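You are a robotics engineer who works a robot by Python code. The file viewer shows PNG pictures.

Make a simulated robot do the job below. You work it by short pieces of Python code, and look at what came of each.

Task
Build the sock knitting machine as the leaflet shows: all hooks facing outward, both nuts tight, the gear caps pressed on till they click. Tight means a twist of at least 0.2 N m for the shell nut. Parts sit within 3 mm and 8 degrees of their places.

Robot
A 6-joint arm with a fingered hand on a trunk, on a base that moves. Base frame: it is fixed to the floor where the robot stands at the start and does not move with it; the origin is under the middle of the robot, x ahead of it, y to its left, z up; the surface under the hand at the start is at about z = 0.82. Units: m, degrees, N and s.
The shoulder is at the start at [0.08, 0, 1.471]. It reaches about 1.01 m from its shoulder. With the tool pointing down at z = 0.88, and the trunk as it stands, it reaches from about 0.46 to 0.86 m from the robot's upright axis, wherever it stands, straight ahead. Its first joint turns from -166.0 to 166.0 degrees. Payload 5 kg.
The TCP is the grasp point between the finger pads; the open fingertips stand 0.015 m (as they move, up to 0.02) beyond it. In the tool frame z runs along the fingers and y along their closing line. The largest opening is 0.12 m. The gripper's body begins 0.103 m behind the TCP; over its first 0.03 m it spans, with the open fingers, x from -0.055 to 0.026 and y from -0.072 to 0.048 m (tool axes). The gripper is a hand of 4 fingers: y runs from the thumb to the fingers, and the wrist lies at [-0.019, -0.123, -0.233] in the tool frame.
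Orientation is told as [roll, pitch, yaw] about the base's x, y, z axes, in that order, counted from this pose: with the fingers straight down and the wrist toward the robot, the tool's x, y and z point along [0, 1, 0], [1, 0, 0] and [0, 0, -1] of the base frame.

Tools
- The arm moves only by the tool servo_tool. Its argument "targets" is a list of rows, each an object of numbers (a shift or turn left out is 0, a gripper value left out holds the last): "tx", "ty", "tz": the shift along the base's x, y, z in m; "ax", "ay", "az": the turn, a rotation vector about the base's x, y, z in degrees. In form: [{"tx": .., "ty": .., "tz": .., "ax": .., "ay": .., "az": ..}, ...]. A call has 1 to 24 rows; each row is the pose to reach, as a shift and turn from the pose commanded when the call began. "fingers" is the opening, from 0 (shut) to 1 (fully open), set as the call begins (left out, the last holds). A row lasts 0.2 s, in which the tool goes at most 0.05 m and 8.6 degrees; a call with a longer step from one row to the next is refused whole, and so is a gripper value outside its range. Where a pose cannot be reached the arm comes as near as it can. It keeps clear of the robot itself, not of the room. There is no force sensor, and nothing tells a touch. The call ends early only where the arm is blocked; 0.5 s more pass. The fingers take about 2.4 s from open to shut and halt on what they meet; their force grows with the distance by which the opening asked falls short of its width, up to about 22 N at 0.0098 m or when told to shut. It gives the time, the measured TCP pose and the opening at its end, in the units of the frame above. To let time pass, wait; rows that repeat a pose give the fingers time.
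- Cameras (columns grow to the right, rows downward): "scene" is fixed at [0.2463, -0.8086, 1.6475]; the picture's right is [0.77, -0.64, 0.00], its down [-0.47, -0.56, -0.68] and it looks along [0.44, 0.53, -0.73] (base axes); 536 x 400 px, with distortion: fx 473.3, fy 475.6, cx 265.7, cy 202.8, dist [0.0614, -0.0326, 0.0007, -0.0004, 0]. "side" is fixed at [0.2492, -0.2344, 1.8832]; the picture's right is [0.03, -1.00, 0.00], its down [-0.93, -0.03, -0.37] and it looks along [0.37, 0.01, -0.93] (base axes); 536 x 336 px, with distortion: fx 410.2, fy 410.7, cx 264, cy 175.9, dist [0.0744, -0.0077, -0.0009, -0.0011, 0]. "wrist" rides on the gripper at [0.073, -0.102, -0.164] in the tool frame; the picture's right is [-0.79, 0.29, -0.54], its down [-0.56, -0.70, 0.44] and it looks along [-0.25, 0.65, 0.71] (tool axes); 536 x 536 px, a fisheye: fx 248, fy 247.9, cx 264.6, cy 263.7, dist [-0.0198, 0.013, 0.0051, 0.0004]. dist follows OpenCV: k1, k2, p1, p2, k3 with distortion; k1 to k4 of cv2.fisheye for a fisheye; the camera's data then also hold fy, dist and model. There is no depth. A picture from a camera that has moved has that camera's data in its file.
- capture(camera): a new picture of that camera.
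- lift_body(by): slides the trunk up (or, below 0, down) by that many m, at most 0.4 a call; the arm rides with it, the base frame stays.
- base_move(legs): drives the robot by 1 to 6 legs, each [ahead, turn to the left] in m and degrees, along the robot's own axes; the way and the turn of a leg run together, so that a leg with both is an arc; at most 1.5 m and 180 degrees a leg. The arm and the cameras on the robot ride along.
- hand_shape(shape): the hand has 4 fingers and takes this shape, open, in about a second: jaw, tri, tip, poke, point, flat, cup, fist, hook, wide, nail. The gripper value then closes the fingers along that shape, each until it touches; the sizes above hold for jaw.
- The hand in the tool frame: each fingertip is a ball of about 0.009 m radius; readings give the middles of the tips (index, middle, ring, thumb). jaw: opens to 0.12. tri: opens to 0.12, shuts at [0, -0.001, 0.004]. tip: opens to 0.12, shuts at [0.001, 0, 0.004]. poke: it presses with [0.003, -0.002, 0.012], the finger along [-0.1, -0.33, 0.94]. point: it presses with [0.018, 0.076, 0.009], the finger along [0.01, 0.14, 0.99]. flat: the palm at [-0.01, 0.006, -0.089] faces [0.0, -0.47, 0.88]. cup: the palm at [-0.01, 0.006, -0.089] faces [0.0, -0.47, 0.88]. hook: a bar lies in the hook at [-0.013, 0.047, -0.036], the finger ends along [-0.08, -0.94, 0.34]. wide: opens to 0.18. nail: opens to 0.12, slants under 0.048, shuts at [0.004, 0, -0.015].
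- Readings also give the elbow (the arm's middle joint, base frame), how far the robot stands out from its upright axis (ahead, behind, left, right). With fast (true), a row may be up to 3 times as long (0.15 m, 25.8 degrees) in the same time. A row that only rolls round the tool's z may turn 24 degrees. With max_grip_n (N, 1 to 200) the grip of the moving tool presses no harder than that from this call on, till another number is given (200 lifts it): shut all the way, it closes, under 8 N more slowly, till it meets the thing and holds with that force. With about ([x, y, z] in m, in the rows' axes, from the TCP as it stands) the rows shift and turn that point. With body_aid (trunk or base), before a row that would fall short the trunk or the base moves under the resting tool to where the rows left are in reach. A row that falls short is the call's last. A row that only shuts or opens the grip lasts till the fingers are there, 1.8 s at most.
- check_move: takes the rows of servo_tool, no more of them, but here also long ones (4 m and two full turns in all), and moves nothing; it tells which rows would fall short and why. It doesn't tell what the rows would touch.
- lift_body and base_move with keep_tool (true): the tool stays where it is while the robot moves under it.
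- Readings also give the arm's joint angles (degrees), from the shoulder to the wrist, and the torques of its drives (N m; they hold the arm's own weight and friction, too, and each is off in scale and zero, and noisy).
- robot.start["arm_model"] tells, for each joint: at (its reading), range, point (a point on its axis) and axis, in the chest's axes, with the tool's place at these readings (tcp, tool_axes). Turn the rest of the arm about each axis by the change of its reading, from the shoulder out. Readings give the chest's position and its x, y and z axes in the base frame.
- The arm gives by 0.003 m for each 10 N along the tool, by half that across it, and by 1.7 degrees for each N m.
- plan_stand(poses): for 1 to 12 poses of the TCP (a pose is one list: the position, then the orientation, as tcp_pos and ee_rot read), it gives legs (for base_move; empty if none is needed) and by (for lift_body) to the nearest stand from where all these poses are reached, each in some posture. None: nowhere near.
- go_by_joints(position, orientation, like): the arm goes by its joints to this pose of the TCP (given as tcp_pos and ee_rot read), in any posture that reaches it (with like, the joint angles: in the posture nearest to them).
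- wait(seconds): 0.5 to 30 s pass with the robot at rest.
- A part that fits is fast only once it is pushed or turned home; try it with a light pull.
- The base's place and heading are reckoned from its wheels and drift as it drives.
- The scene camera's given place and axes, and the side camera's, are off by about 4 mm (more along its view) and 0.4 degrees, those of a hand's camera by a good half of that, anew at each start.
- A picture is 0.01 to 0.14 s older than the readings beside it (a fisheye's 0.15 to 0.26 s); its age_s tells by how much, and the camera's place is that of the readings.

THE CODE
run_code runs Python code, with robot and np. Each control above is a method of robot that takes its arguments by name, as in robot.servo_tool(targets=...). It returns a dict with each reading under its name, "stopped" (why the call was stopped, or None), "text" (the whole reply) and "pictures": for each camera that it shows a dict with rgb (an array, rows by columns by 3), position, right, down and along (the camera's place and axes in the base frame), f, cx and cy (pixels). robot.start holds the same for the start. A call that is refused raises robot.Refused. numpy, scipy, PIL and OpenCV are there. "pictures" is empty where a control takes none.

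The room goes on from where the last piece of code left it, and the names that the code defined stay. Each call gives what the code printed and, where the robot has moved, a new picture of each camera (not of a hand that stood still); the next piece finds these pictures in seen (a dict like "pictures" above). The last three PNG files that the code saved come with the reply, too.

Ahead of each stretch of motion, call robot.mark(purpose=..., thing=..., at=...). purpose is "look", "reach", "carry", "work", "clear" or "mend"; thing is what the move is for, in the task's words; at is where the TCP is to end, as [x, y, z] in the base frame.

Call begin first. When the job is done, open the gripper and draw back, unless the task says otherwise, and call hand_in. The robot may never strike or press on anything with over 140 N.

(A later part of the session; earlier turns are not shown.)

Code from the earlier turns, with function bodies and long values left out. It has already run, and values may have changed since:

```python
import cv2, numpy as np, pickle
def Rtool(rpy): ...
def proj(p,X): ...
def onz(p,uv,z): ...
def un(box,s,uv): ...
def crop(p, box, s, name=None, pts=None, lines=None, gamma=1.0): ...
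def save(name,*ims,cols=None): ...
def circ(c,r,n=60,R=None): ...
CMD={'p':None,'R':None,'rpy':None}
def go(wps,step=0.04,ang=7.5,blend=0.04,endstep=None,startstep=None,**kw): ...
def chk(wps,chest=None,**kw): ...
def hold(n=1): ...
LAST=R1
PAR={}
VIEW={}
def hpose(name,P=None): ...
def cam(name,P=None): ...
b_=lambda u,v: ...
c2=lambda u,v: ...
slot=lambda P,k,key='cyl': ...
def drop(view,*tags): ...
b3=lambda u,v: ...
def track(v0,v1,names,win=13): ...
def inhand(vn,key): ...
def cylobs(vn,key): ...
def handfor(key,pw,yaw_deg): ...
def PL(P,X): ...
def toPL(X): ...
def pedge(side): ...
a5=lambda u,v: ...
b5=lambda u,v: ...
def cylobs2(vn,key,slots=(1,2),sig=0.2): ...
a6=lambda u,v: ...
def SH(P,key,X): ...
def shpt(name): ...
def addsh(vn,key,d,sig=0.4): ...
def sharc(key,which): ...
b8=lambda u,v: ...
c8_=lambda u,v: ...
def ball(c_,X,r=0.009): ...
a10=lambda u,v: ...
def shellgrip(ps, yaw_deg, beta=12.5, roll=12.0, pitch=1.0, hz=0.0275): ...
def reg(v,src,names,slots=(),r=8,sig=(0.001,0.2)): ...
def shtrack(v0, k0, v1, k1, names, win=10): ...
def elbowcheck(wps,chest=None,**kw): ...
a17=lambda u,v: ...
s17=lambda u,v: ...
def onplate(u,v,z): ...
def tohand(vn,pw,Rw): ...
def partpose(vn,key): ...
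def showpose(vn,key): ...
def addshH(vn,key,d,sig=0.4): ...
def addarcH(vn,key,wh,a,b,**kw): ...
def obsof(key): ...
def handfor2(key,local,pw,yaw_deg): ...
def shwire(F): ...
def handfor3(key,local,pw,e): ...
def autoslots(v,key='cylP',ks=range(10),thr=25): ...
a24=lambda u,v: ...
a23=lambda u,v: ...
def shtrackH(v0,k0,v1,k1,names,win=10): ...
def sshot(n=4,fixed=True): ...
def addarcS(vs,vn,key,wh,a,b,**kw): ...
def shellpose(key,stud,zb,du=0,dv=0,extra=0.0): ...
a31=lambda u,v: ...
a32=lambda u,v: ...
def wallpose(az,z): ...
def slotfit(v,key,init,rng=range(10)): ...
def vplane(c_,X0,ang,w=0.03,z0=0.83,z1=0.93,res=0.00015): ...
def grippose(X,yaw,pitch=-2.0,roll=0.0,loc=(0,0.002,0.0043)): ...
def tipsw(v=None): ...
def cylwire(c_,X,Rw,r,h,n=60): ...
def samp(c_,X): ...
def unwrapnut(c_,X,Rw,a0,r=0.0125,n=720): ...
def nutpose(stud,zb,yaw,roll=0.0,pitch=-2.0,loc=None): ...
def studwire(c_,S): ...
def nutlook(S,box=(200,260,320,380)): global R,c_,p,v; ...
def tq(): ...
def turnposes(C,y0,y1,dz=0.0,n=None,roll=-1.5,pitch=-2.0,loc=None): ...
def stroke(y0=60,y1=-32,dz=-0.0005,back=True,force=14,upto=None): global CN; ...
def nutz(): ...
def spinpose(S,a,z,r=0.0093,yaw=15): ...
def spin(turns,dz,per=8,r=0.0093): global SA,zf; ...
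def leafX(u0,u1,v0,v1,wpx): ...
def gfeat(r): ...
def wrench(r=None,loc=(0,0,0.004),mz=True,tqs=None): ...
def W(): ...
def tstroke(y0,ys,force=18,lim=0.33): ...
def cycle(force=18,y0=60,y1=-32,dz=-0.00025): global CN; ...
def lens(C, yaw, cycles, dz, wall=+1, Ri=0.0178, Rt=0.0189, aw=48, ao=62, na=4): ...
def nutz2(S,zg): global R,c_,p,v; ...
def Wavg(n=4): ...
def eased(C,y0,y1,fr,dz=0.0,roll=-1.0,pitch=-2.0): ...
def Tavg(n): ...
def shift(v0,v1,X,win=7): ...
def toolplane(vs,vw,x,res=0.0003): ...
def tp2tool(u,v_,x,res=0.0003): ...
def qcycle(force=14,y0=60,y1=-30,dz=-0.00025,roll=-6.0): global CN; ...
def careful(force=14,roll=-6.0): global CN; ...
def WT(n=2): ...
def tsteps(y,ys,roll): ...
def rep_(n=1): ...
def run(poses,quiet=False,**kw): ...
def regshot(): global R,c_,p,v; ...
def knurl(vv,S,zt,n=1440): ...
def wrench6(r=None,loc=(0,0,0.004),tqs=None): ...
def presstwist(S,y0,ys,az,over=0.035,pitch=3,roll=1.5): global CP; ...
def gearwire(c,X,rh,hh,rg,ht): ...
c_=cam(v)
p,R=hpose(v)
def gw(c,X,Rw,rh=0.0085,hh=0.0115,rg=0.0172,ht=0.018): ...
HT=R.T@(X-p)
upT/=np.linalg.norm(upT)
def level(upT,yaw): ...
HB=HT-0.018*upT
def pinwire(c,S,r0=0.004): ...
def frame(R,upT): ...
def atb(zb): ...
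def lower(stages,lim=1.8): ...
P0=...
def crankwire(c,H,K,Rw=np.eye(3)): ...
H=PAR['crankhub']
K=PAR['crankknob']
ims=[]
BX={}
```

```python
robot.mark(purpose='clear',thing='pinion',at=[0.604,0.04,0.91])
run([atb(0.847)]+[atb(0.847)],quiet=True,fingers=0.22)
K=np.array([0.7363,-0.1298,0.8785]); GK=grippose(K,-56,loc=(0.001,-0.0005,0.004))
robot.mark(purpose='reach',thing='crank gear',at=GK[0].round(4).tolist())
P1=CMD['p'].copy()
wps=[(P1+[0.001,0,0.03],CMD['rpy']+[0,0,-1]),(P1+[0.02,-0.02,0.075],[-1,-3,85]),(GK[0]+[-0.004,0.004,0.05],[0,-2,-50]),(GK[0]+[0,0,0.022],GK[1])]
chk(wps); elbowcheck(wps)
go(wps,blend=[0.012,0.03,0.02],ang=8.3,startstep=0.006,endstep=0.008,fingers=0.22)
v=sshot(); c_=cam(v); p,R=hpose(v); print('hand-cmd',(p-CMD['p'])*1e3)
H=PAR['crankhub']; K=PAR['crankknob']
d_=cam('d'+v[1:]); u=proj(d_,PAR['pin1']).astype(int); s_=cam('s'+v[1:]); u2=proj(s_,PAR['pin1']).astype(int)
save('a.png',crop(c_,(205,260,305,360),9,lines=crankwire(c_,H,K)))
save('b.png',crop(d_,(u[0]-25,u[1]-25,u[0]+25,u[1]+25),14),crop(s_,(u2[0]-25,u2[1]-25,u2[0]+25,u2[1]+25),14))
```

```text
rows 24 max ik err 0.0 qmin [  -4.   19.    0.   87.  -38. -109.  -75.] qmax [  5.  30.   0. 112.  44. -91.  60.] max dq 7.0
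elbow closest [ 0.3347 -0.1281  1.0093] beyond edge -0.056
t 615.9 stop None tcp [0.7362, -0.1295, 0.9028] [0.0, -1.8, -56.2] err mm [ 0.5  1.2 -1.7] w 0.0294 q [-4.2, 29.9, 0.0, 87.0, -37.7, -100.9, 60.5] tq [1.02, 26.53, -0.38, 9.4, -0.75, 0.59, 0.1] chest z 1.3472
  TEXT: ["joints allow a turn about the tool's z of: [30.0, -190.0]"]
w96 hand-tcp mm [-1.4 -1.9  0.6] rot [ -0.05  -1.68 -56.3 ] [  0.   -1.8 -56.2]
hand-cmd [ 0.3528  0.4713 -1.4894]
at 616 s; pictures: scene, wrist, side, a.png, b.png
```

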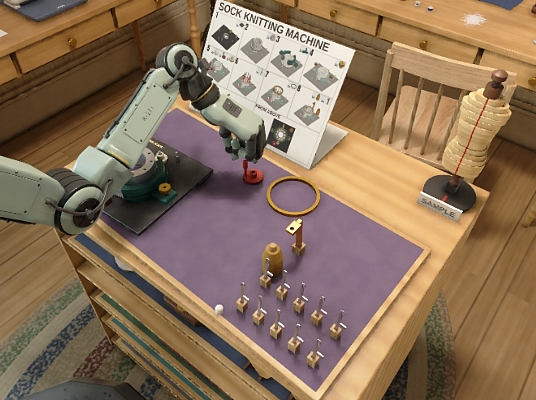

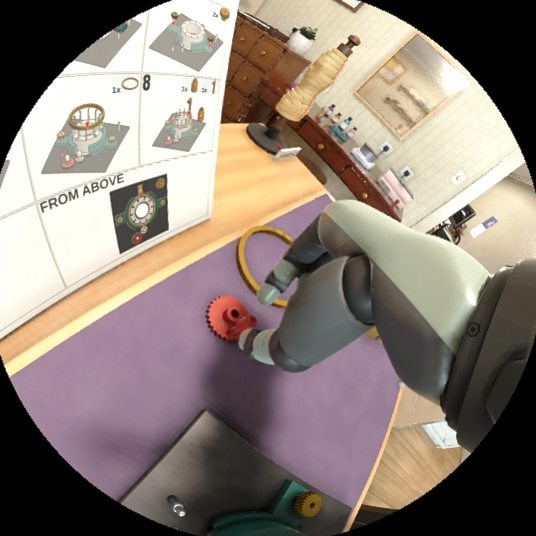

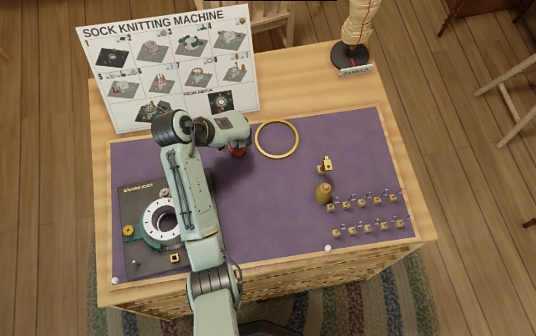

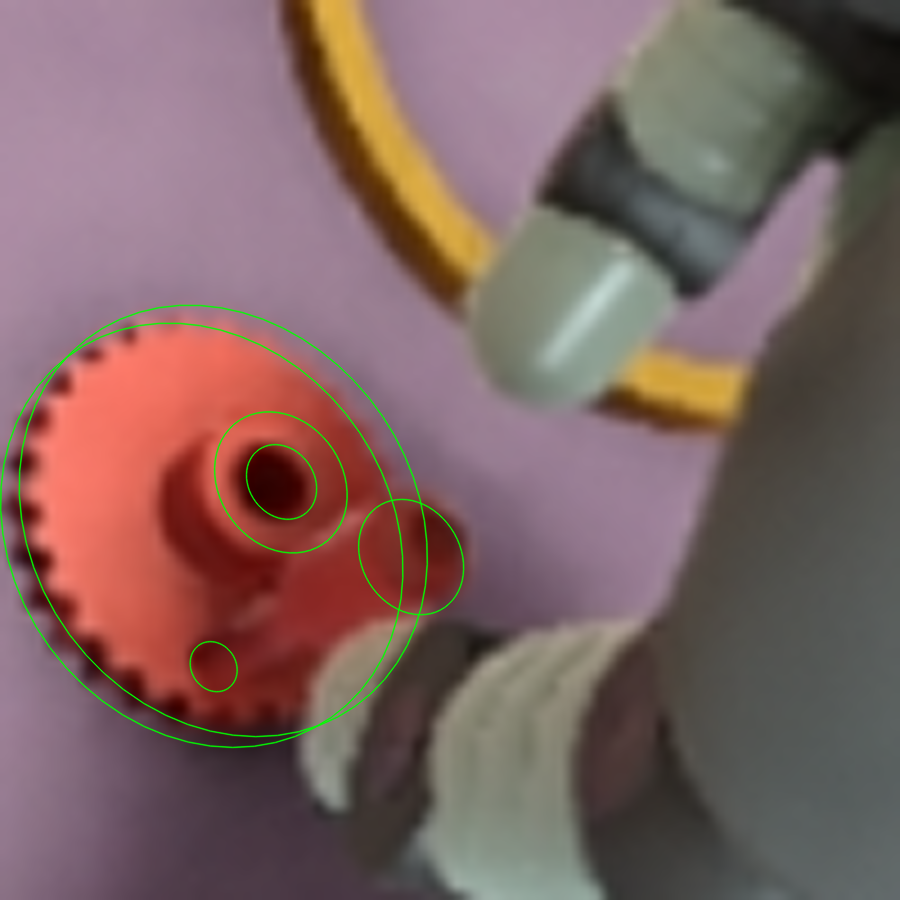

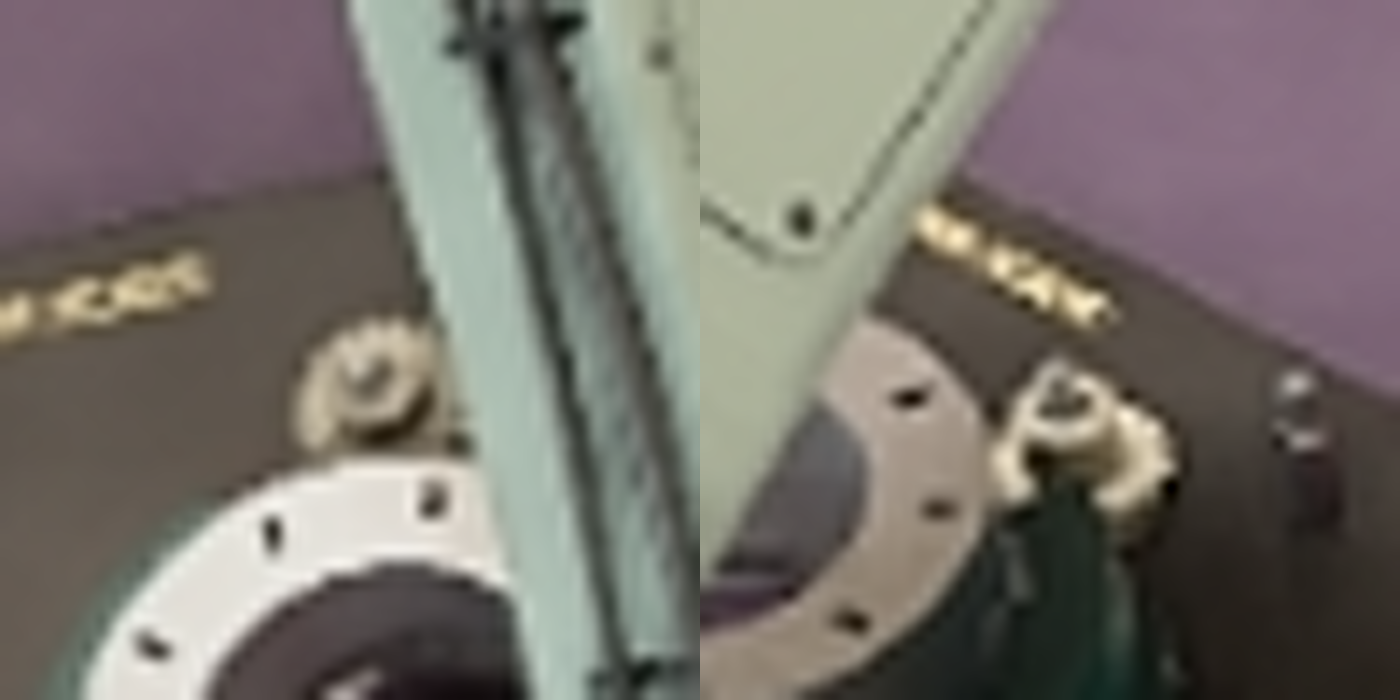

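```python
import inspect
c=cam('w96'); H=np.array(PAR['crankhub']); K=np.array(PAR['crankknob']); print(H,K)
print(LAST['tcp_pos'],LAST['ee_rot'],LAST['fingertips'],LAST['grip_width'])
print(GK)
print(type(VIEW['w96']), VIEW['w96'].keys() if isinstance(VIEW['w96'],dict) else '')
t=tipsw()
print(t)
im=crop(c,(180,220,380,420),4,lines=crankwire(c,H,np.r_[K[:2],0.888])+[ball(c,x) for x in t[[0,3]]])
save('a.png',im)
print([k for k in VIEW][-12:])
print(PAR.keys())
```

```text
[ 0.7511 -0.1422  0.8522] [ 0.7365 -0.1297  0.8862]
[0.7363, -0.1298, 0.9029] [0.0, -1.8, -56.2] [[0.0005, 0.0233, 0.0052], [-0.0114, -0.0041, -0.0556], [-0.033, -0.0078, -0.0667], [0.0001, -0.0238, 0.0034]] 0.0294
(array([ 0.7357, -0.1307,  0.8825]), array([  0.,  -2., -56.]))
<class 'dict'> dict_keys(['pic', 'kind', 'pose'])
[[ 0.7498 -0.149   0.8984]
 [ 0.7236 -0.1313  0.9583]
 [ 0.7034 -0.1399  0.9693]
 [ 0.7232 -0.1101  0.8988]]
['w93', 's93', 'd93', 'w94', 's94', 'd94', 'w95', 's95', 'd95', 'w96', 's96', 'd96']
dict_keys(['mount', 'camS', 'camD', 'v_w0', 'v_w2', 'nutA', 'nutB', 'pinion', 'masthole', 'bobbin', 'capB', 'matFR', 'matNR', 'sh1hole', 'sh2hole', 'crankhub', 'crankknob', 'capA', 'LTR', 'LTL', 'LBR', 'LBL', 'sock', 'studL', 'studR', 'pin1', 'pin2', 'bpin', 'pFL', 'pFR', 'pNL', 'pNR', 'cyl', 'cyld', 'ring', 'v_w3', 'm1', 'm2', 'm3', 'm4', 'm5', 'm6', 'v_w4', 'cylh', 'cylH', 'v_w5', 'plate', 'pld', 'boss', 'sockd', 'cylH2', 'bo', 'cylH_', 'v_w6', 'cylH3', 'v_w7', 'cylH4', 'sh1', 'sh2', 'shd', 'tab', 'v_w8', 'cylP', 'v_w9', 'v_w10', 'sh1b', 'v_w11', 'v_w12', 'v_w13', 'v_w14', 'sh1c', 'v_w15', 'sh1d', 'tmp', 'v_w16', 'v_w17', 'sh1e', 'v_w18', 'v_w19', 'shH1', 'v_w20', 'shH2', 'v_w21', 'sh1f', 'v_w22', 'sh1g', 'v_w23', 'v_w24', 'shH3', 'v_w25', 'shH4', 'v_w26', 'shH5', 'v_w27', 'v_w28', 'shL',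 'v_w29', 'shH6', 'v_w30', 'v_w31', 'sh2b', 'studRb', 'v_w32', 'shH7', 'v_w33', 'shH8', 'v_w34', 'v_w35', 'shR', 'v_w36', 'cylT', 'v_w37', 'cylU', 'v_w38', 'v_w39', 'v_w40', 'v_w41', 'v_w42', 'v_w43', 'v_w44', 'v_w45', 'v_w46', 'v_w47', 'v_w48', 'v_w49', 'v_w50', 'v_w51', 'v_w52', 'v_w53', 'v_w54', 'v_w55', 'v_w56', 'v_w57', 'v_w58', 'v_w59', 'v_w60', 'v_w61', 'v_w62', 'v_w63', 'v_w64', 'v_w65', 'v_w66', 'v_w67', 'v_w68', 'v_w69', 'v_w70', 'tA', 'tB', 'tC', 'tD', 'tE', 'tF', 'tG', 'tH', 'tI', 'v_w71', 'v_w72', 'v_w73', 'v_w74', 'v_w75', 'v_w76', 'v_w77', 'v_w78', 'v_w79', 'v_w80', 'v_w81', 'v_w82', 'v_w83', 'v_w84', 'v_w85', 'v_w86', 'v_w87', 'v_w88', 'v_w89', 'v_w90', 'v_w91', 'v_w92', 'v_w93', 'v_w94', 'v_w95', 'v_w96'])
at 616 s; pictures: a.png
```

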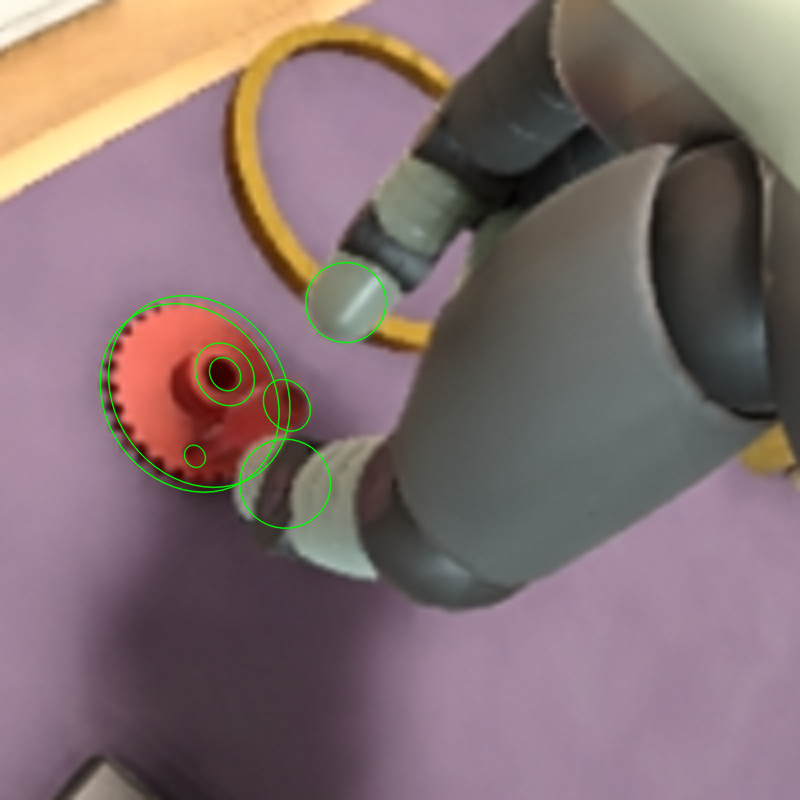

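```python
robot.mark(purpose='reach',thing='crank gear',at=[float(x) for x in GK[0]])
tg=GK[0]-np.array([0.00035,0.0005,-0.0012])
go([(tg,GK[1])],step=0.010,endstep=0.004)
v=sshot(); print(v,W())
c=cam(v); t=tipsw(v); print(t)
im=crop(c,(190,240,350,400),5,lines=crankwire(c,H,np.r_[K[:2],0.888])[:4]+[ball(c,x) for x in t[[0,3]]])
im2=crop(c,(190,240,350,400),5)
save('a.png',im,im2)
```

```text
t 617.4 stop None tcp [0.7363, -0.1313, 0.8834] [0.0, -1.8, -56.2] err mm [ 1.  -0.1 -0.3] w 0.0294 q [-4.1, 28.8, 0.0, 85.1, -37.3, -98.6, 62.3] tq [0.94, 24.77, -0.22, 10.4, -0.73, 0.67, 0.08] chest z 1.3472
  TEXT: ["joints allow a turn about the tool's z of: [40.0, -190.0]"]
w97 hand-tcp mm [-0.8 -0.4 -1. ] rot [  0.01  -1.65 -56.31] [  0.   -1.8 -56.2]
w97 [-0.26  0.29  0.72 -0.04]
[[ 0.7495 -0.1507  0.879 ]
 [ 0.7233 -0.133   0.9389]
 [ 0.7031 -0.1417  0.9499]
 [ 0.723  -0.1117  0.8794]]
at 618 s; pictures: scene, wrist, side, a.png
```

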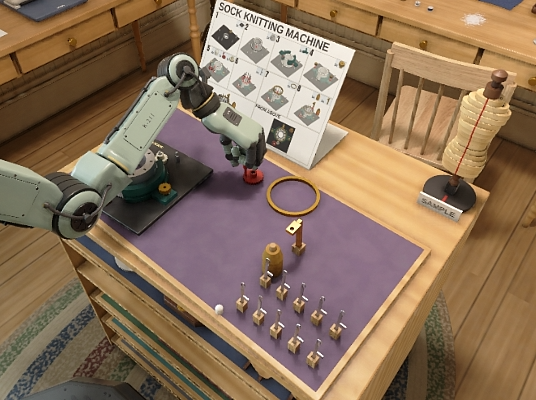

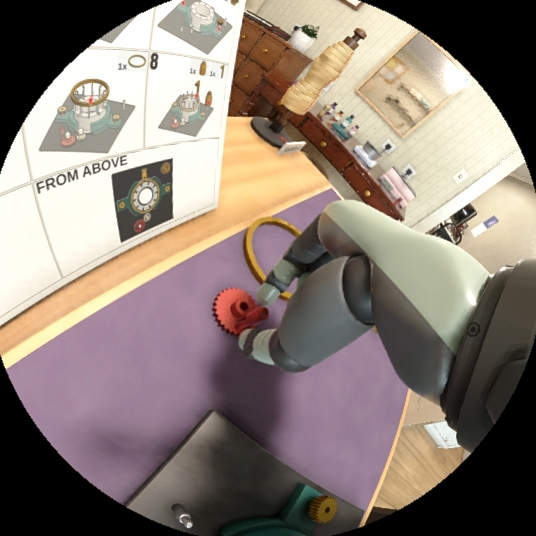

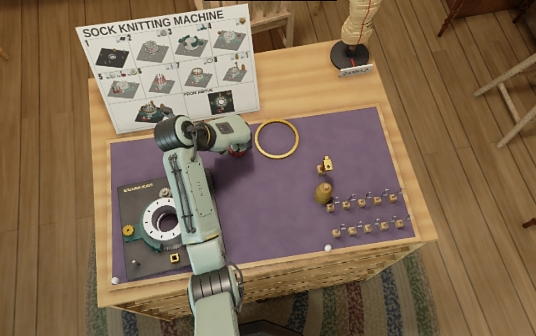

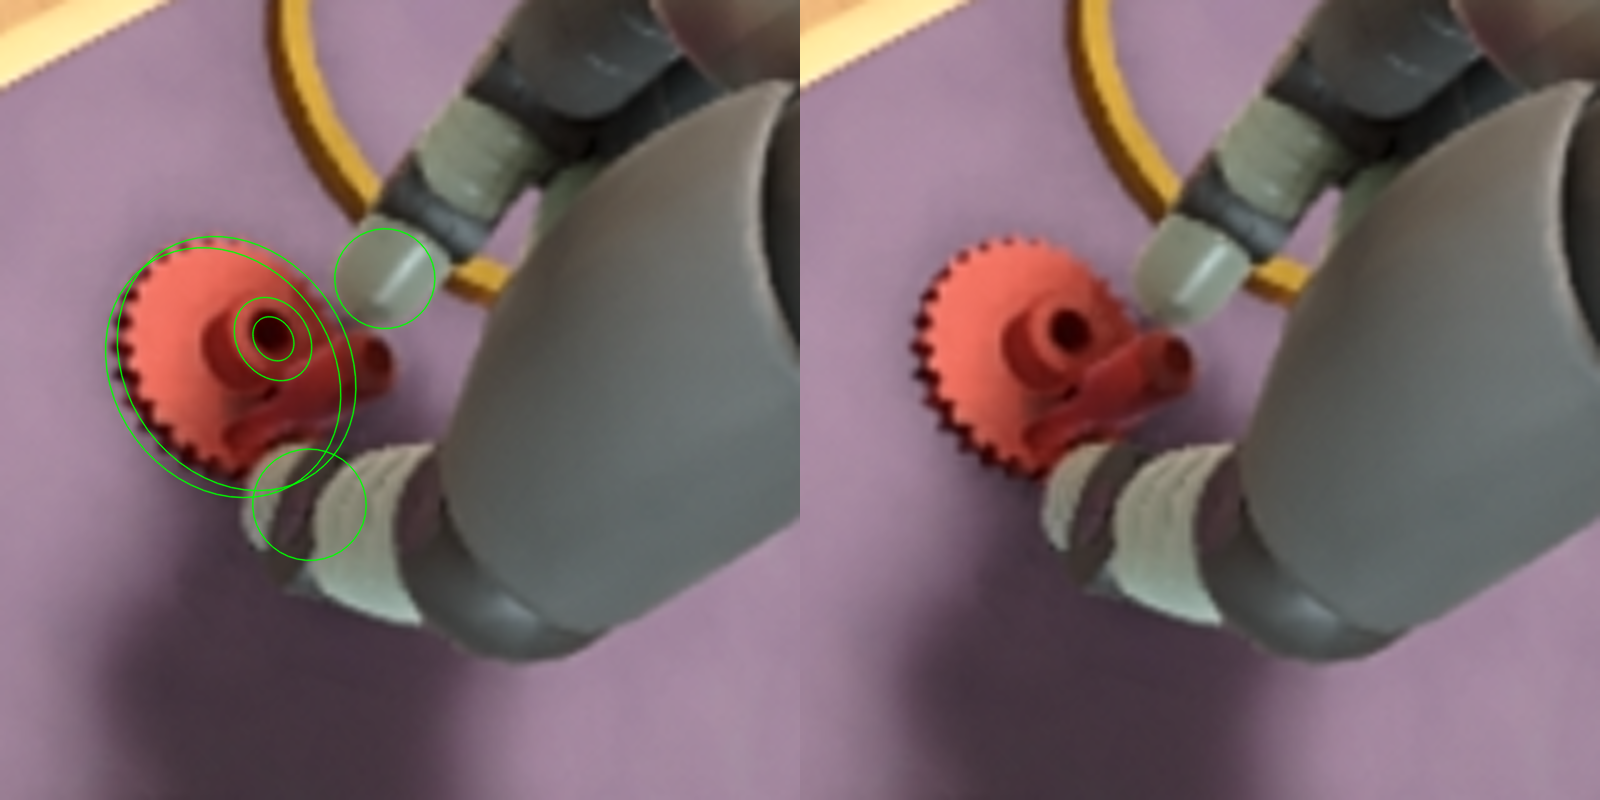

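```python
tg=CMD['p']+np.array([0.0002,0.0012,0]); 
run([(tg,CMD['rpy'])],fingers=0.15,max_grip_n=6)
hold(1,fingers=0.0,max_grip_n=6) if 'fingers' in inspect.signature(hold).parameters else run([(tg,CMD['rpy'])],fingers=0.0,max_grip_n=6)
run([(tg,CMD['rpy'])],fingers=0.0,max_grip_n=14)
v=sshot(); print(v,W(),LAST['fingertips'])
c=cam(v); t=tipsw(v); print(t)
im=crop(c,(190,240,350,400),5,lines=crankwire(c,H,np.r_[K[:2],0.888])[:4]+[ball(c,x) for x in t[[0,3]]])
im2=crop(c,(190,240,350,400),5)
save('a.png',im,im2)
```

```text
t 618.6 stop None tcp [0.7357, -0.1293, 0.8829] [0.0, -1.8, -56.2] err mm [ 0.2  0.7 -0.8] w 0.0222 q [-4.3, 28.8, 0.0, 85.1, -37.4, -98.7, 62.4] tq [0.39, 25.88, -0.22, 9.92, -0.74, 0.62, 0.02] chest z 1.3472
  TEXT: ["joints allow a turn about the tool's z of: [40.0, -190.0]"]
t 620.1 stop None tcp [0.7357, -0.1294, 0.883] [0.0, -1.8, -56.2] err mm [ 0.2  0.6 -0.7] w 0.0053 q [-4.3, 28.8, 0.0, 85.1, -37.4, -98.7, 62.4] tq [0.09, 25.23, -0.24, 9.85, -0.73, 0.6, 0.04] chest z 1.3472
  TEXT: ["joints allow a turn about the tool's z of: [40.0, -190.0]"]
t 620.8 stop None tcp [0.7357, -0.1294, 0.8831] [0.0, -1.8, -56.2] err mm [ 0.2  0.6 -0.6] w 0.004 q [-4.3, 28.8, 0.0, 85.1, -37.4, -98.7, 62.4] tq [0.18, 25.57, -0.15, 9.82, -0.73, 0.64, 0.06] chest z 1.3472
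  TEXT: ["joints allow a turn about the tool's z of: [40.0, -190.0]"]
w98 hand-tcp mm [-0.5 -2.2  0.4] rot [ -0.07  -1.77 -56.26] [  0.   -1.8 -56.2]
w98 [-0.08  0.23  0.44  0.02] [[0.0029, 0.0121, 0.0045], [-0.0112, -0.0035, -0.0683], [-0.0328, -0.0055, -0.0767], [0.0004, -0.0125, 0.0029]]
[[ 0.7449 -0.1384  0.8791]
 [ 0.7233 -0.1314  0.9513]
 [ 0.7041 -0.1415  0.9597]
 [ 0.7291 -0.1193  0.8799]]
at 621 s; pictures: scene, wrist, side, a.png
```

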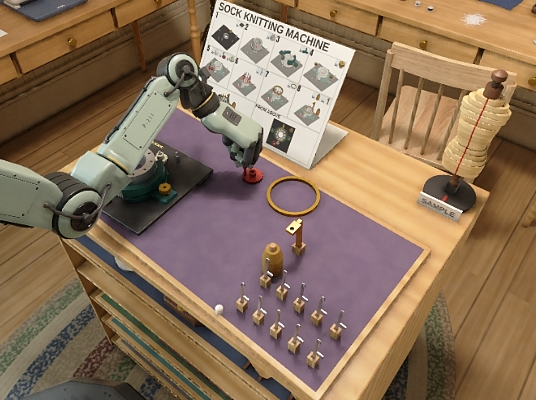

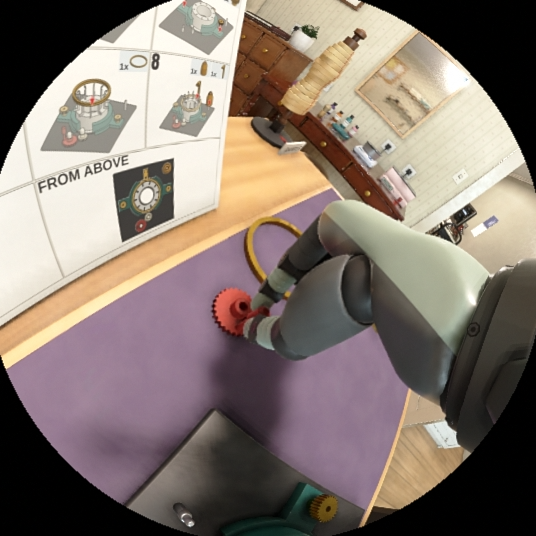

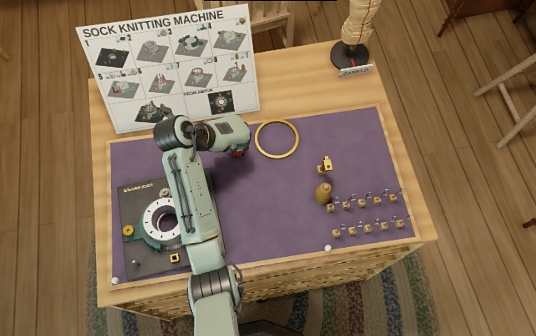

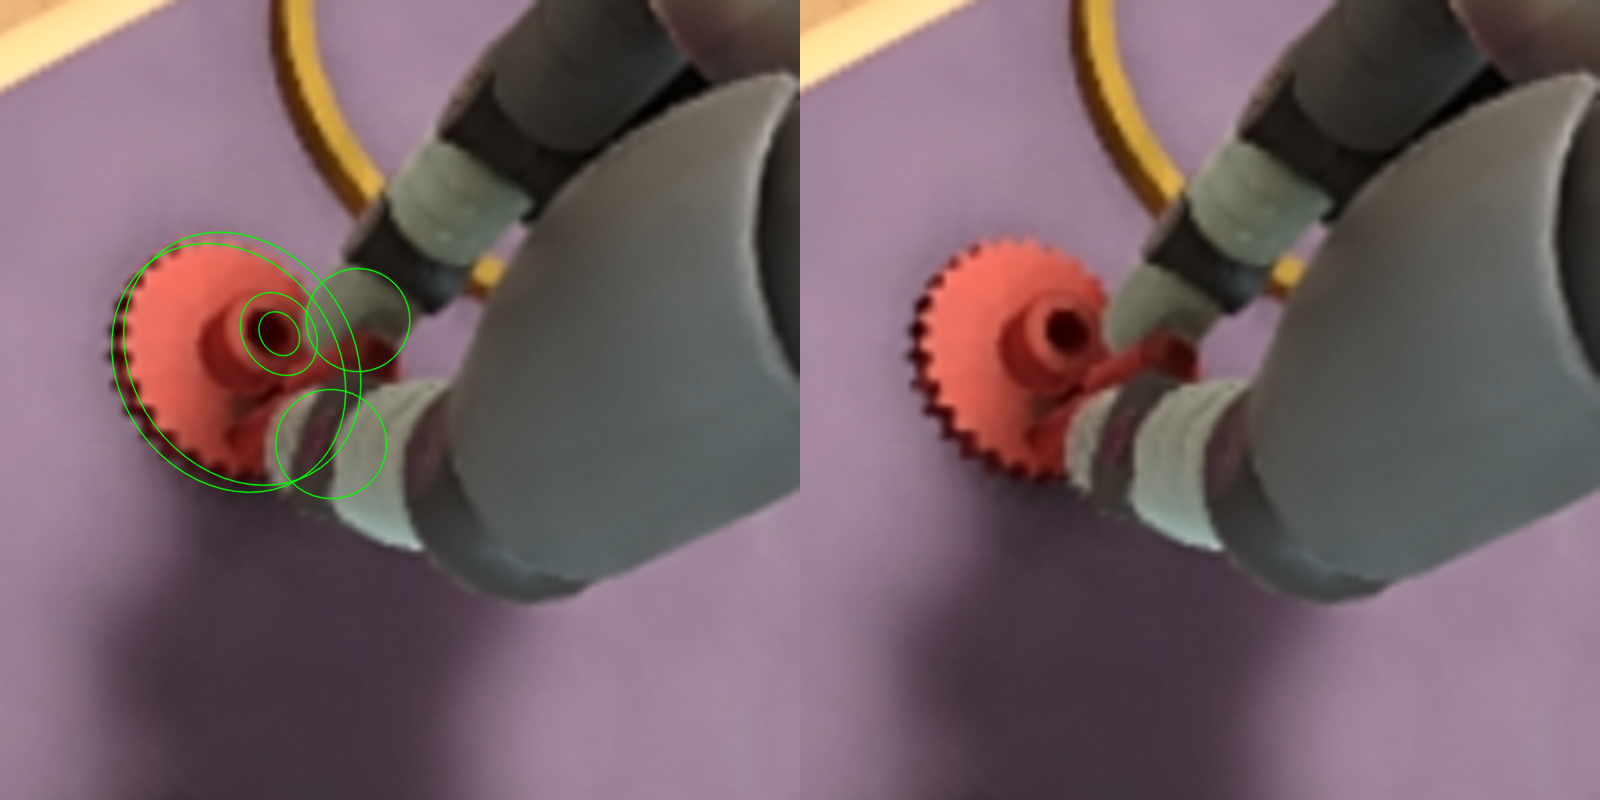

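```python
vpre=v
P2=np.array(PAR['pin2']); print(P2)
robot.mark(purpose='carry',thing='crank gear',at=[0.635,-0.006,0.893])
go([(CMD['p']+[0,0,0.05],CMD['rpy'])],step=0.02,startstep=0.004)
v=sshot(); print(v,W(),LAST['fingertips'])
c=cam(v)
save('a.png',crop(cam(vpre),(190,240,350,400),5),crop(c,(190,240,350,400),5))
```

```text
[0.6352 0.0123 0.8744]
t 622.6 stop None tcp [0.735, -0.1291, 0.9333] [0.1, -1.8, -56.2] err mm [-0.5  0.9 -0.4] w 0.0039 q [-4.3, 31.4, 0.0, 89.6, -38.2, -104.3, 58.0] tq [0.53, 26.75, -0.13, 9.22, -0.73, 0.64, -0.01] chest z 1.3472
  TEXT: ["joints allow a turn about the tool's z of: [20.0, -160.0]"]
w99 hand-tcp mm [-0.4 -1.   0.1] rot [  0.03  -1.77 -56.31] [  0.   -1.8 -56.2]
w99 [-0.19  0.11  1.26 -0.03] [[0.0029, 0.0121, 0.0045], [-0.0112, -0.0035, -0.0683], [-0.0328, -0.0055, -0.0767], [0.0011, -0.0137, 0.0039]]
at 623 s; pictures: scene, wrist, side, a.png
```

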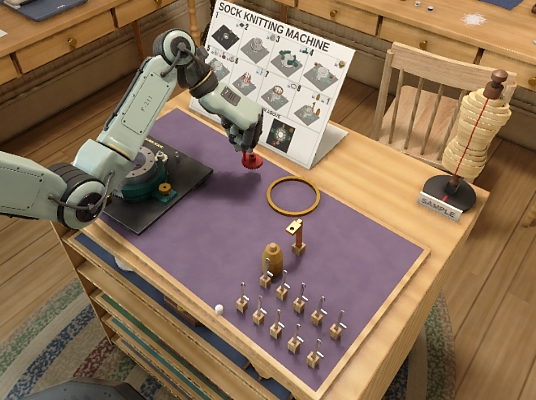

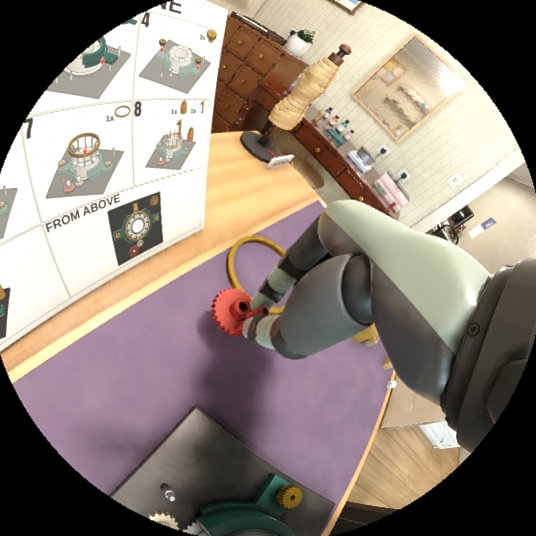

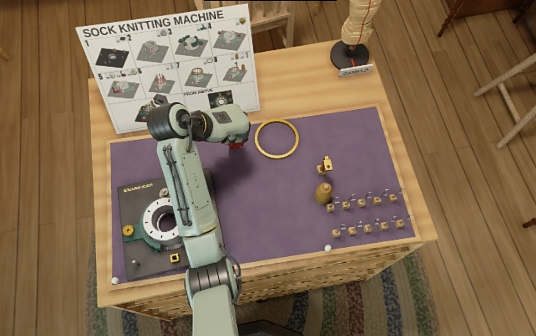

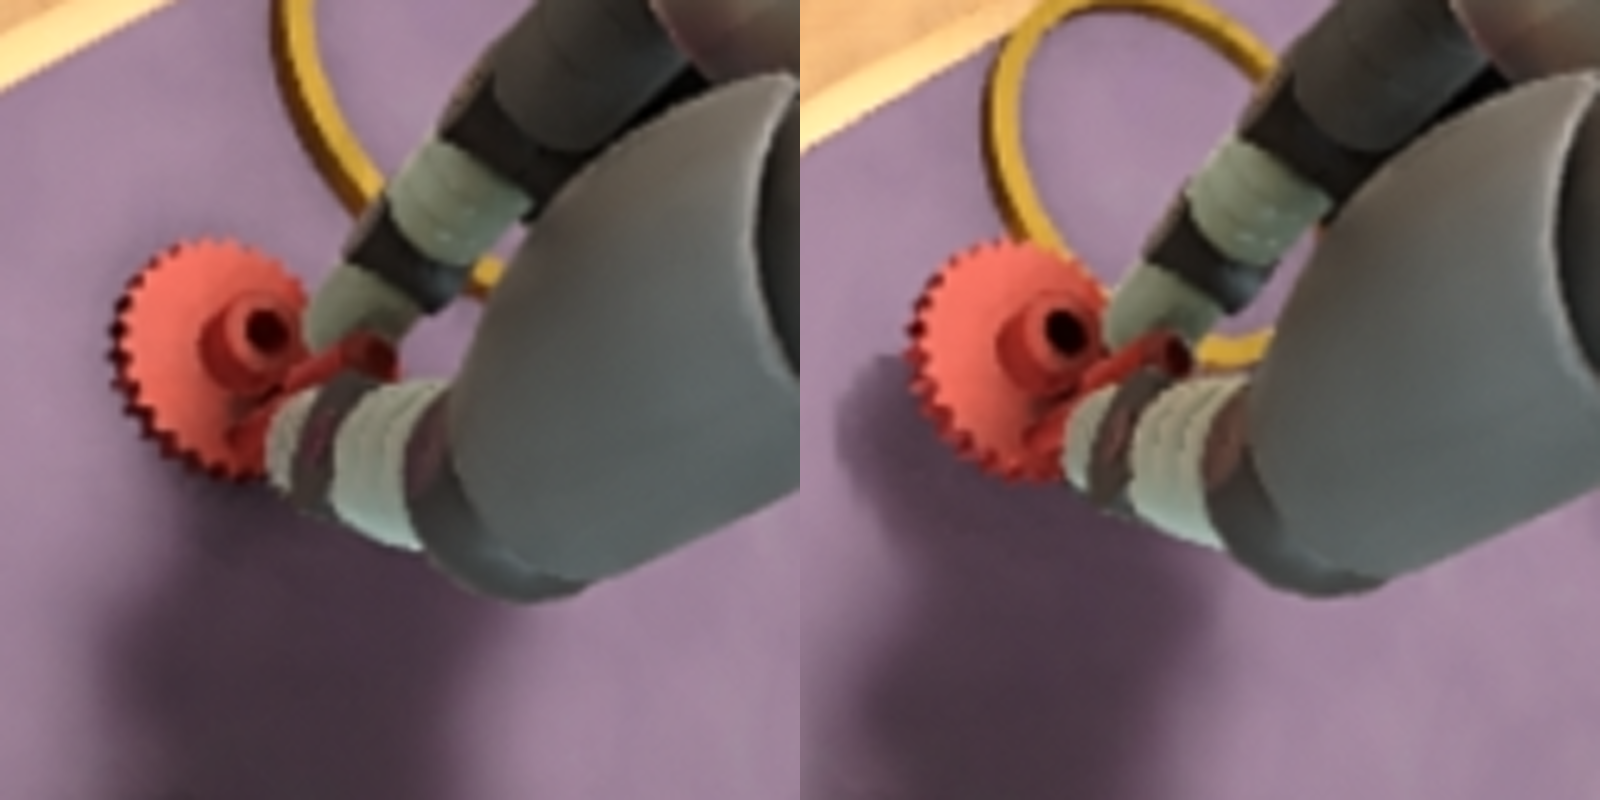

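```python
def refine_dark(img,uv,r=5):
    u0,v0=int(round(uv[0])),int(round(uv[1])); sub=img[v0-r:v0+r+1,u0-r:u0+r+1].astype(float)[:,:,0]
    th=(sub.min()+np.percentile(sub,80))/2; w=np.clip((th+15-sub)/30,0,1)
    yy,xx=np.mgrid[-r:r+1,-r:r+1]; w*=((xx**2+yy**2)<=r*r)
    return np.array([u0+(w*xx).sum()/w.sum(),v0+(w*yy).sum()/w.sum()])
for vv in ['w97','w98','w99']:
    c=cam(vv); uv=refine_dark(c['rgb'],un((190,240,350,400),5,(266,330)),6); print(vv,uv)
    p,R=hpose(vv)
    if vv!='w99':
        X=onz(c,uv,0.8525); print(X, R.T@(X-p))
        if vv=='w98': HT=R.T@(X-p); upT=R.T@np.array([0,0,1.]); uv98=uv
c=cam('w99'); p,R=hpose('w99'); X=onz(c,uv,(p+R@HT)[2]); HT=R.T@(X-p); print('HT',HT,upT)
e0=level(upT,90); print(e0)
Hh=np.r_[P2[:2],0.875+0.006+0.0185]
Pc=Hh-Rtool(e0)@HT; print(Pc)
print(chk([(np.r_[Pc[:2],Pc[2]+0.006],e0),(Pc,e0),(Pc-[0,0,0.038],e0)]))
```

```text
w97 [243.8807 306.1795]
[ 0.7521 -0.1422  0.8525] [0.0074 0.0169 0.0315]
w98 [243.4715 306.3802]
[ 0.7517 -0.1399  0.8525] [0.0078 0.0163 0.0312]
w99 [243.1045 306.4649]
HT [0.0081 0.016  0.0312] [-0.0006  0.0312 -0.9995]
[-0.0334 -1.7868 90.    ]
[ 0.6433 -0.0047  0.9302]
rows 23 max ik err 0.0 qmin [  -4.   20.    0.   87.  -37. -110.  -69.] qmax [  8.  31.   0. 110.  42. -91.  55.] max dq 6.6
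True
at 623 s; pictures: none, as the robot has not moved
```

```python
robot.mark(purpose='carry',thing='crank gear',at=[float(Pc[0]),float(Pc[1]),0.8945])
go([(np.r_[Pc[:2],Pc[2]+0.008],e0),(Pc,e0)],blend=0.01,endstep=0.004)
regshot(); print(v,W(),LAST['fingertips'])
uv=refine_dark(c_['rgb'],(243.1,306.4),6); print(uv)
Hn=p+R@HT; print('hub',Hn,'pin',P2, (Hn-P2)*1e3)
save('a.png',crop(c_,(170,250,330,410),5,lines=[proj(c_,circ(Hn,0.0045)),proj(c_,circ(np.r_[P2[:2],0.8455],0.00425)),proj(c_,circ(np.r_[P2[:2],0.866],0.00425)),proj(c_,circ(np.r_[P2[:2],0.875],0.003))]),crop(c_,(170,250,330,410),5))
```

```text
t 627.7 stop None tcp [0.6432, -0.0049, 0.9276] [0.2, -1.5, 89.4] err mm [-0.1 -0.2 -2.6] w 0.0037 q [6.3, 30.5, 0.0, 90.7, 41.1, -110.0, -64.4] tq [0.57, 25.89, -0.17, 9.41, 1.0, 0.5, 0.11] chest z 1.347
  TEXT: ["joints allow a turn about the tool's z of: [140.0, -10.0]"]
w100 hand-tcp mm [-2.   0.7  1.7] rot [ 0.01 -1.33 89.34] [ 0.1 -1.5 89.3]
w100 [-0.19 -0.06  0.12 -0.03] [[0.0029, 0.0121, 0.0045], [-0.0112, -0.0035, -0.0683], [-0.0328, -0.0055, -0.0767], [0.0025, -0.0133, 0.004]]
[243.3922 305.9893]
hub [0.6357 0.0124 0.8992] pin [0.6352 0.0123 0.8744] [ 0.5479  0.1152 24.835 ]
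at 628 s; pictures: scene, wrist, side, a.png
```

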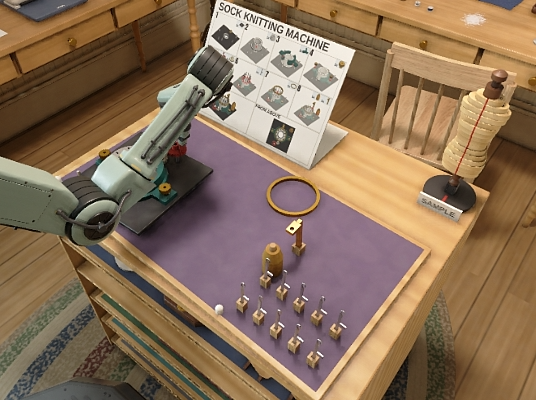

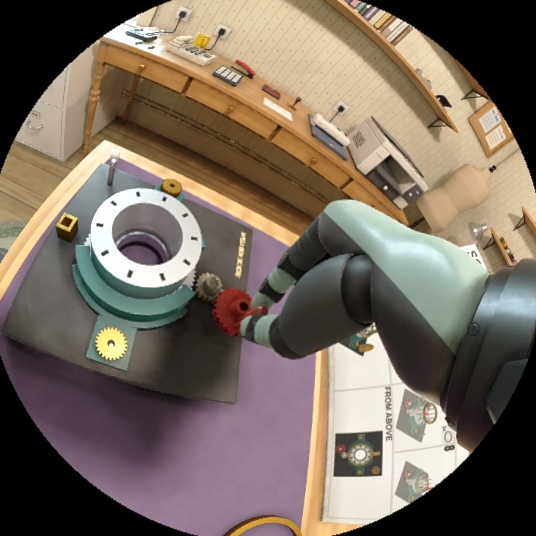

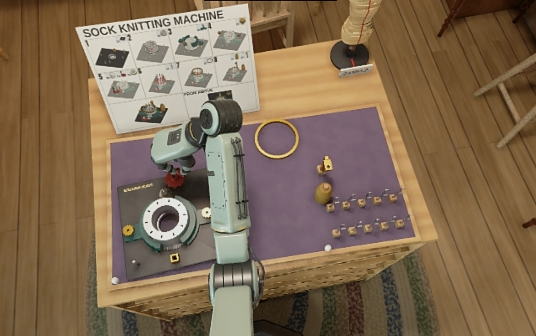

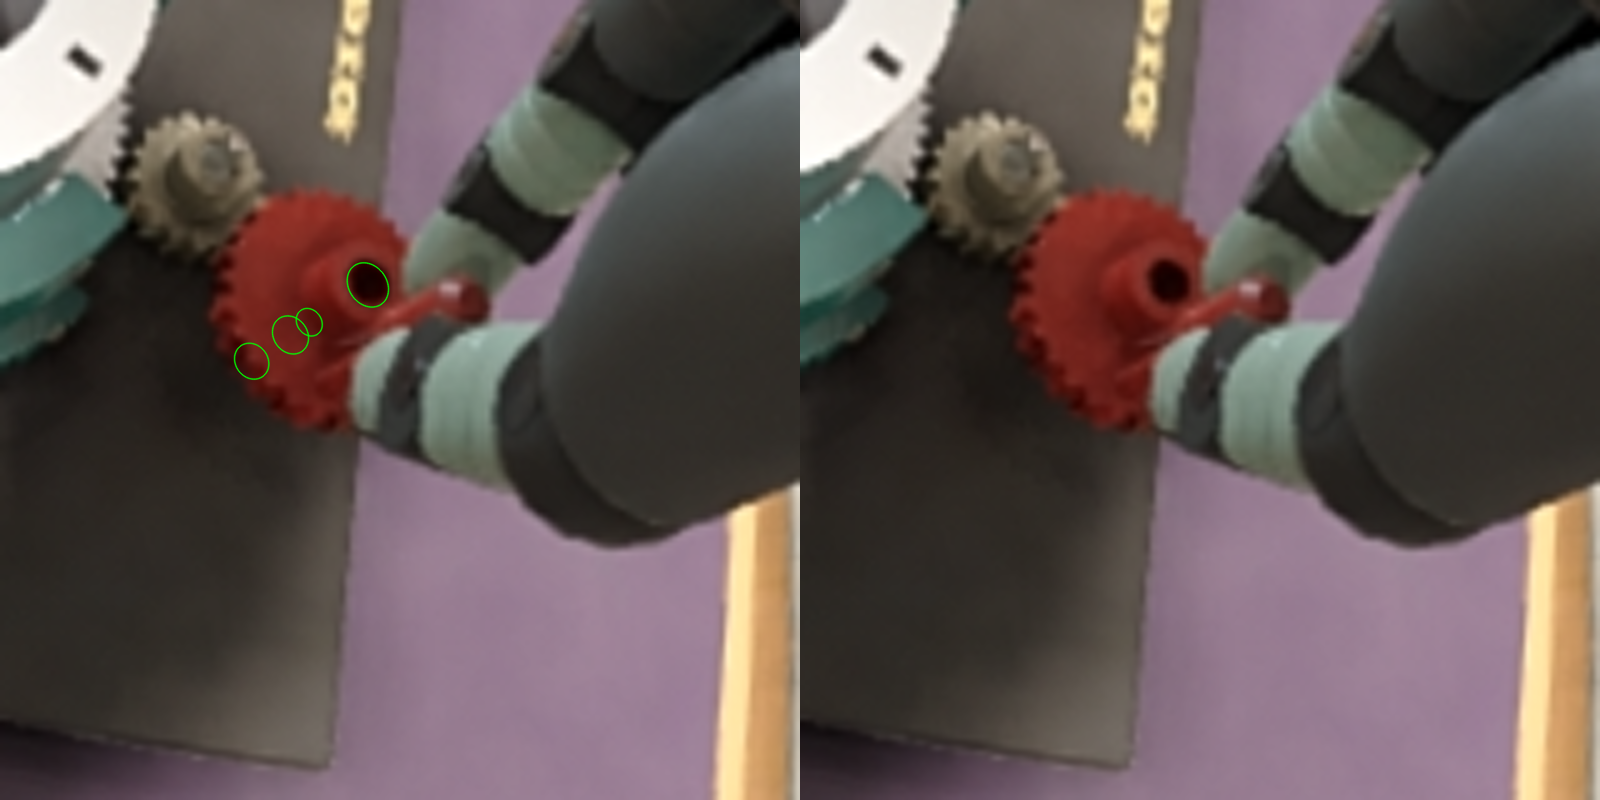

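```python
uv=refine_dark(c_['rgb'],(243.4,306.0),6); Hn=onz(c_,uv,Hn[2]); up=R@upT; Hb=Hn-up*0.0177; print(Hn,Hb,(Hb-P2)*1e3)
P0=CMD['p'].copy(); P0[:2]-=(Hb-P2)[:2]; zoff=CMD['p'][2]-Hb[2]; w00=W(); print(P0,zoff,w00)
hit=lower([[0.878,0.874,0.871,0.868],[0.866,0.8645,0.863]])
print(hit)
regshot(); uv=refine_dark(c_['rgb'],(243.4,306.0),6); print(uv, p+R@HT)
save('a.png',crop(c_,(170,250,330,410),5,lines=[proj(c_,circ(np.r_[P2[:2],0.875],0.003))]))
```

```text
[0.6358 0.013  0.8992] [0.6358 0.0129 0.8815] [0.6174 0.6221 7.1355]
[ 0.6426 -0.0053  0.9302] 0.048675581751125296 [-0.19 -0.06  0.12 -0.03]
zb 0.868 [ 0.7  0.4 -0.5] [ 0.07  0.33 -1.17 -0.  ] 0.0028
zb 0.863 [-0.5  1.5 -0.2] [ 0.13  0.14 -0.28  0.02] 0.004
False
w101 hand-tcp mm [-0.1 -1.6 -0.7] rot [ 0.07 -1.35 89.44] [ 0.1 -1.5 89.3]
[243.2124 306.2954] [0.6352 0.0116 0.8805]
at 631 s; pictures: scene, wrist, side, a.png
```

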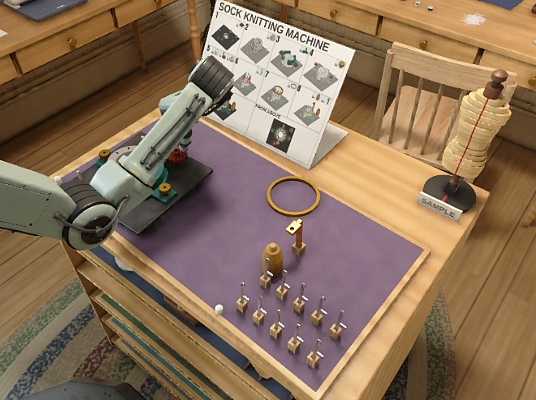

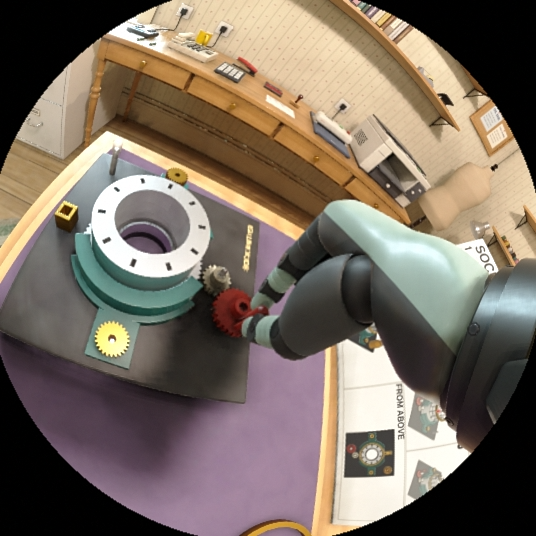

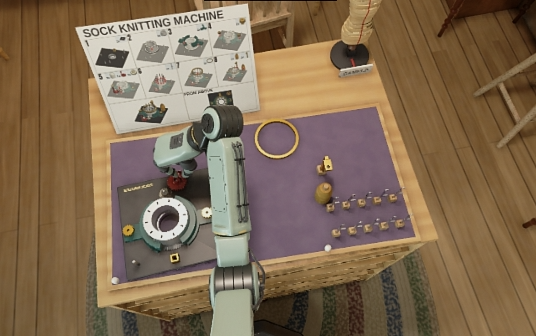

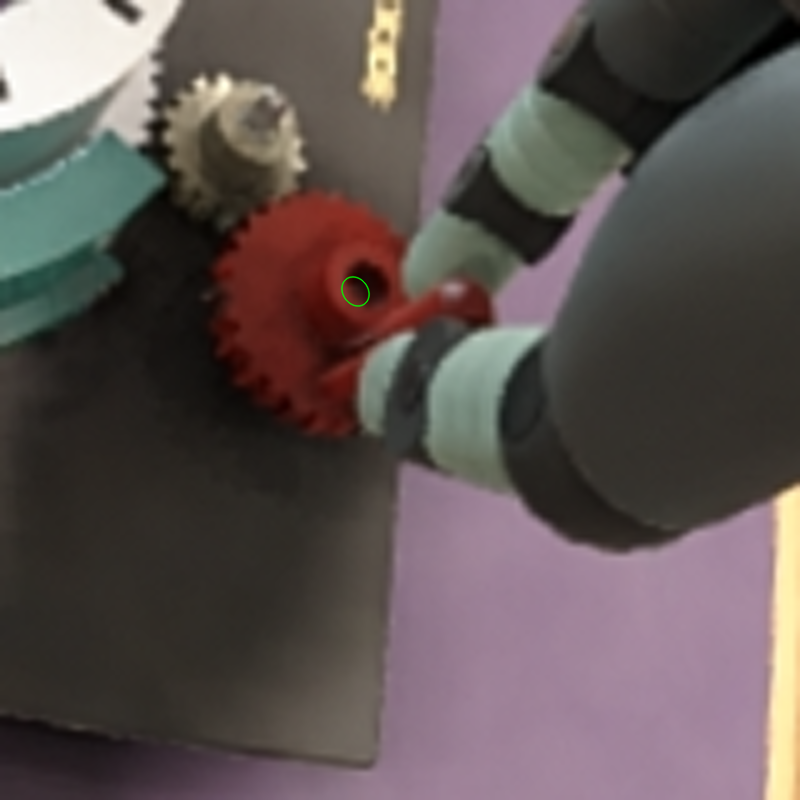

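```python
P0[1]+=0.0003
hit=lower([[0.859,0.855,0.852],[0.8495,0.847],[0.8455,0.8442]],lim=2.2)
print(hit)
regshot(); uv=refine_dark(c_['rgb'],(243.4,306.0),6); print(uv, p+R@HT)
save('a.png',crop(c_,(170,250,330,410),5,lines=[proj(c_,circ(np.r_[P2[:2],0.875],0.003))]))
```

```text
zb 0.852 [ 0.2  1.  -1.5] [ 0.26  0.47 -0.55  0.02] 0.0041
zb 0.847 [ 0.6 -1.  -0.5] [ 0.05  1.93 -2.81  0.02] 0.0042
True
w102 hand-tcp mm [-1.1  0.5  0.3] rot [ 0.05 -1.38 89.37] [ 0.  -1.4 89.2]
[244.1875 307.3211] [0.6352 0.0112 0.865 ]
at 633 s; pictures: scene, wrist, side, a.png
```

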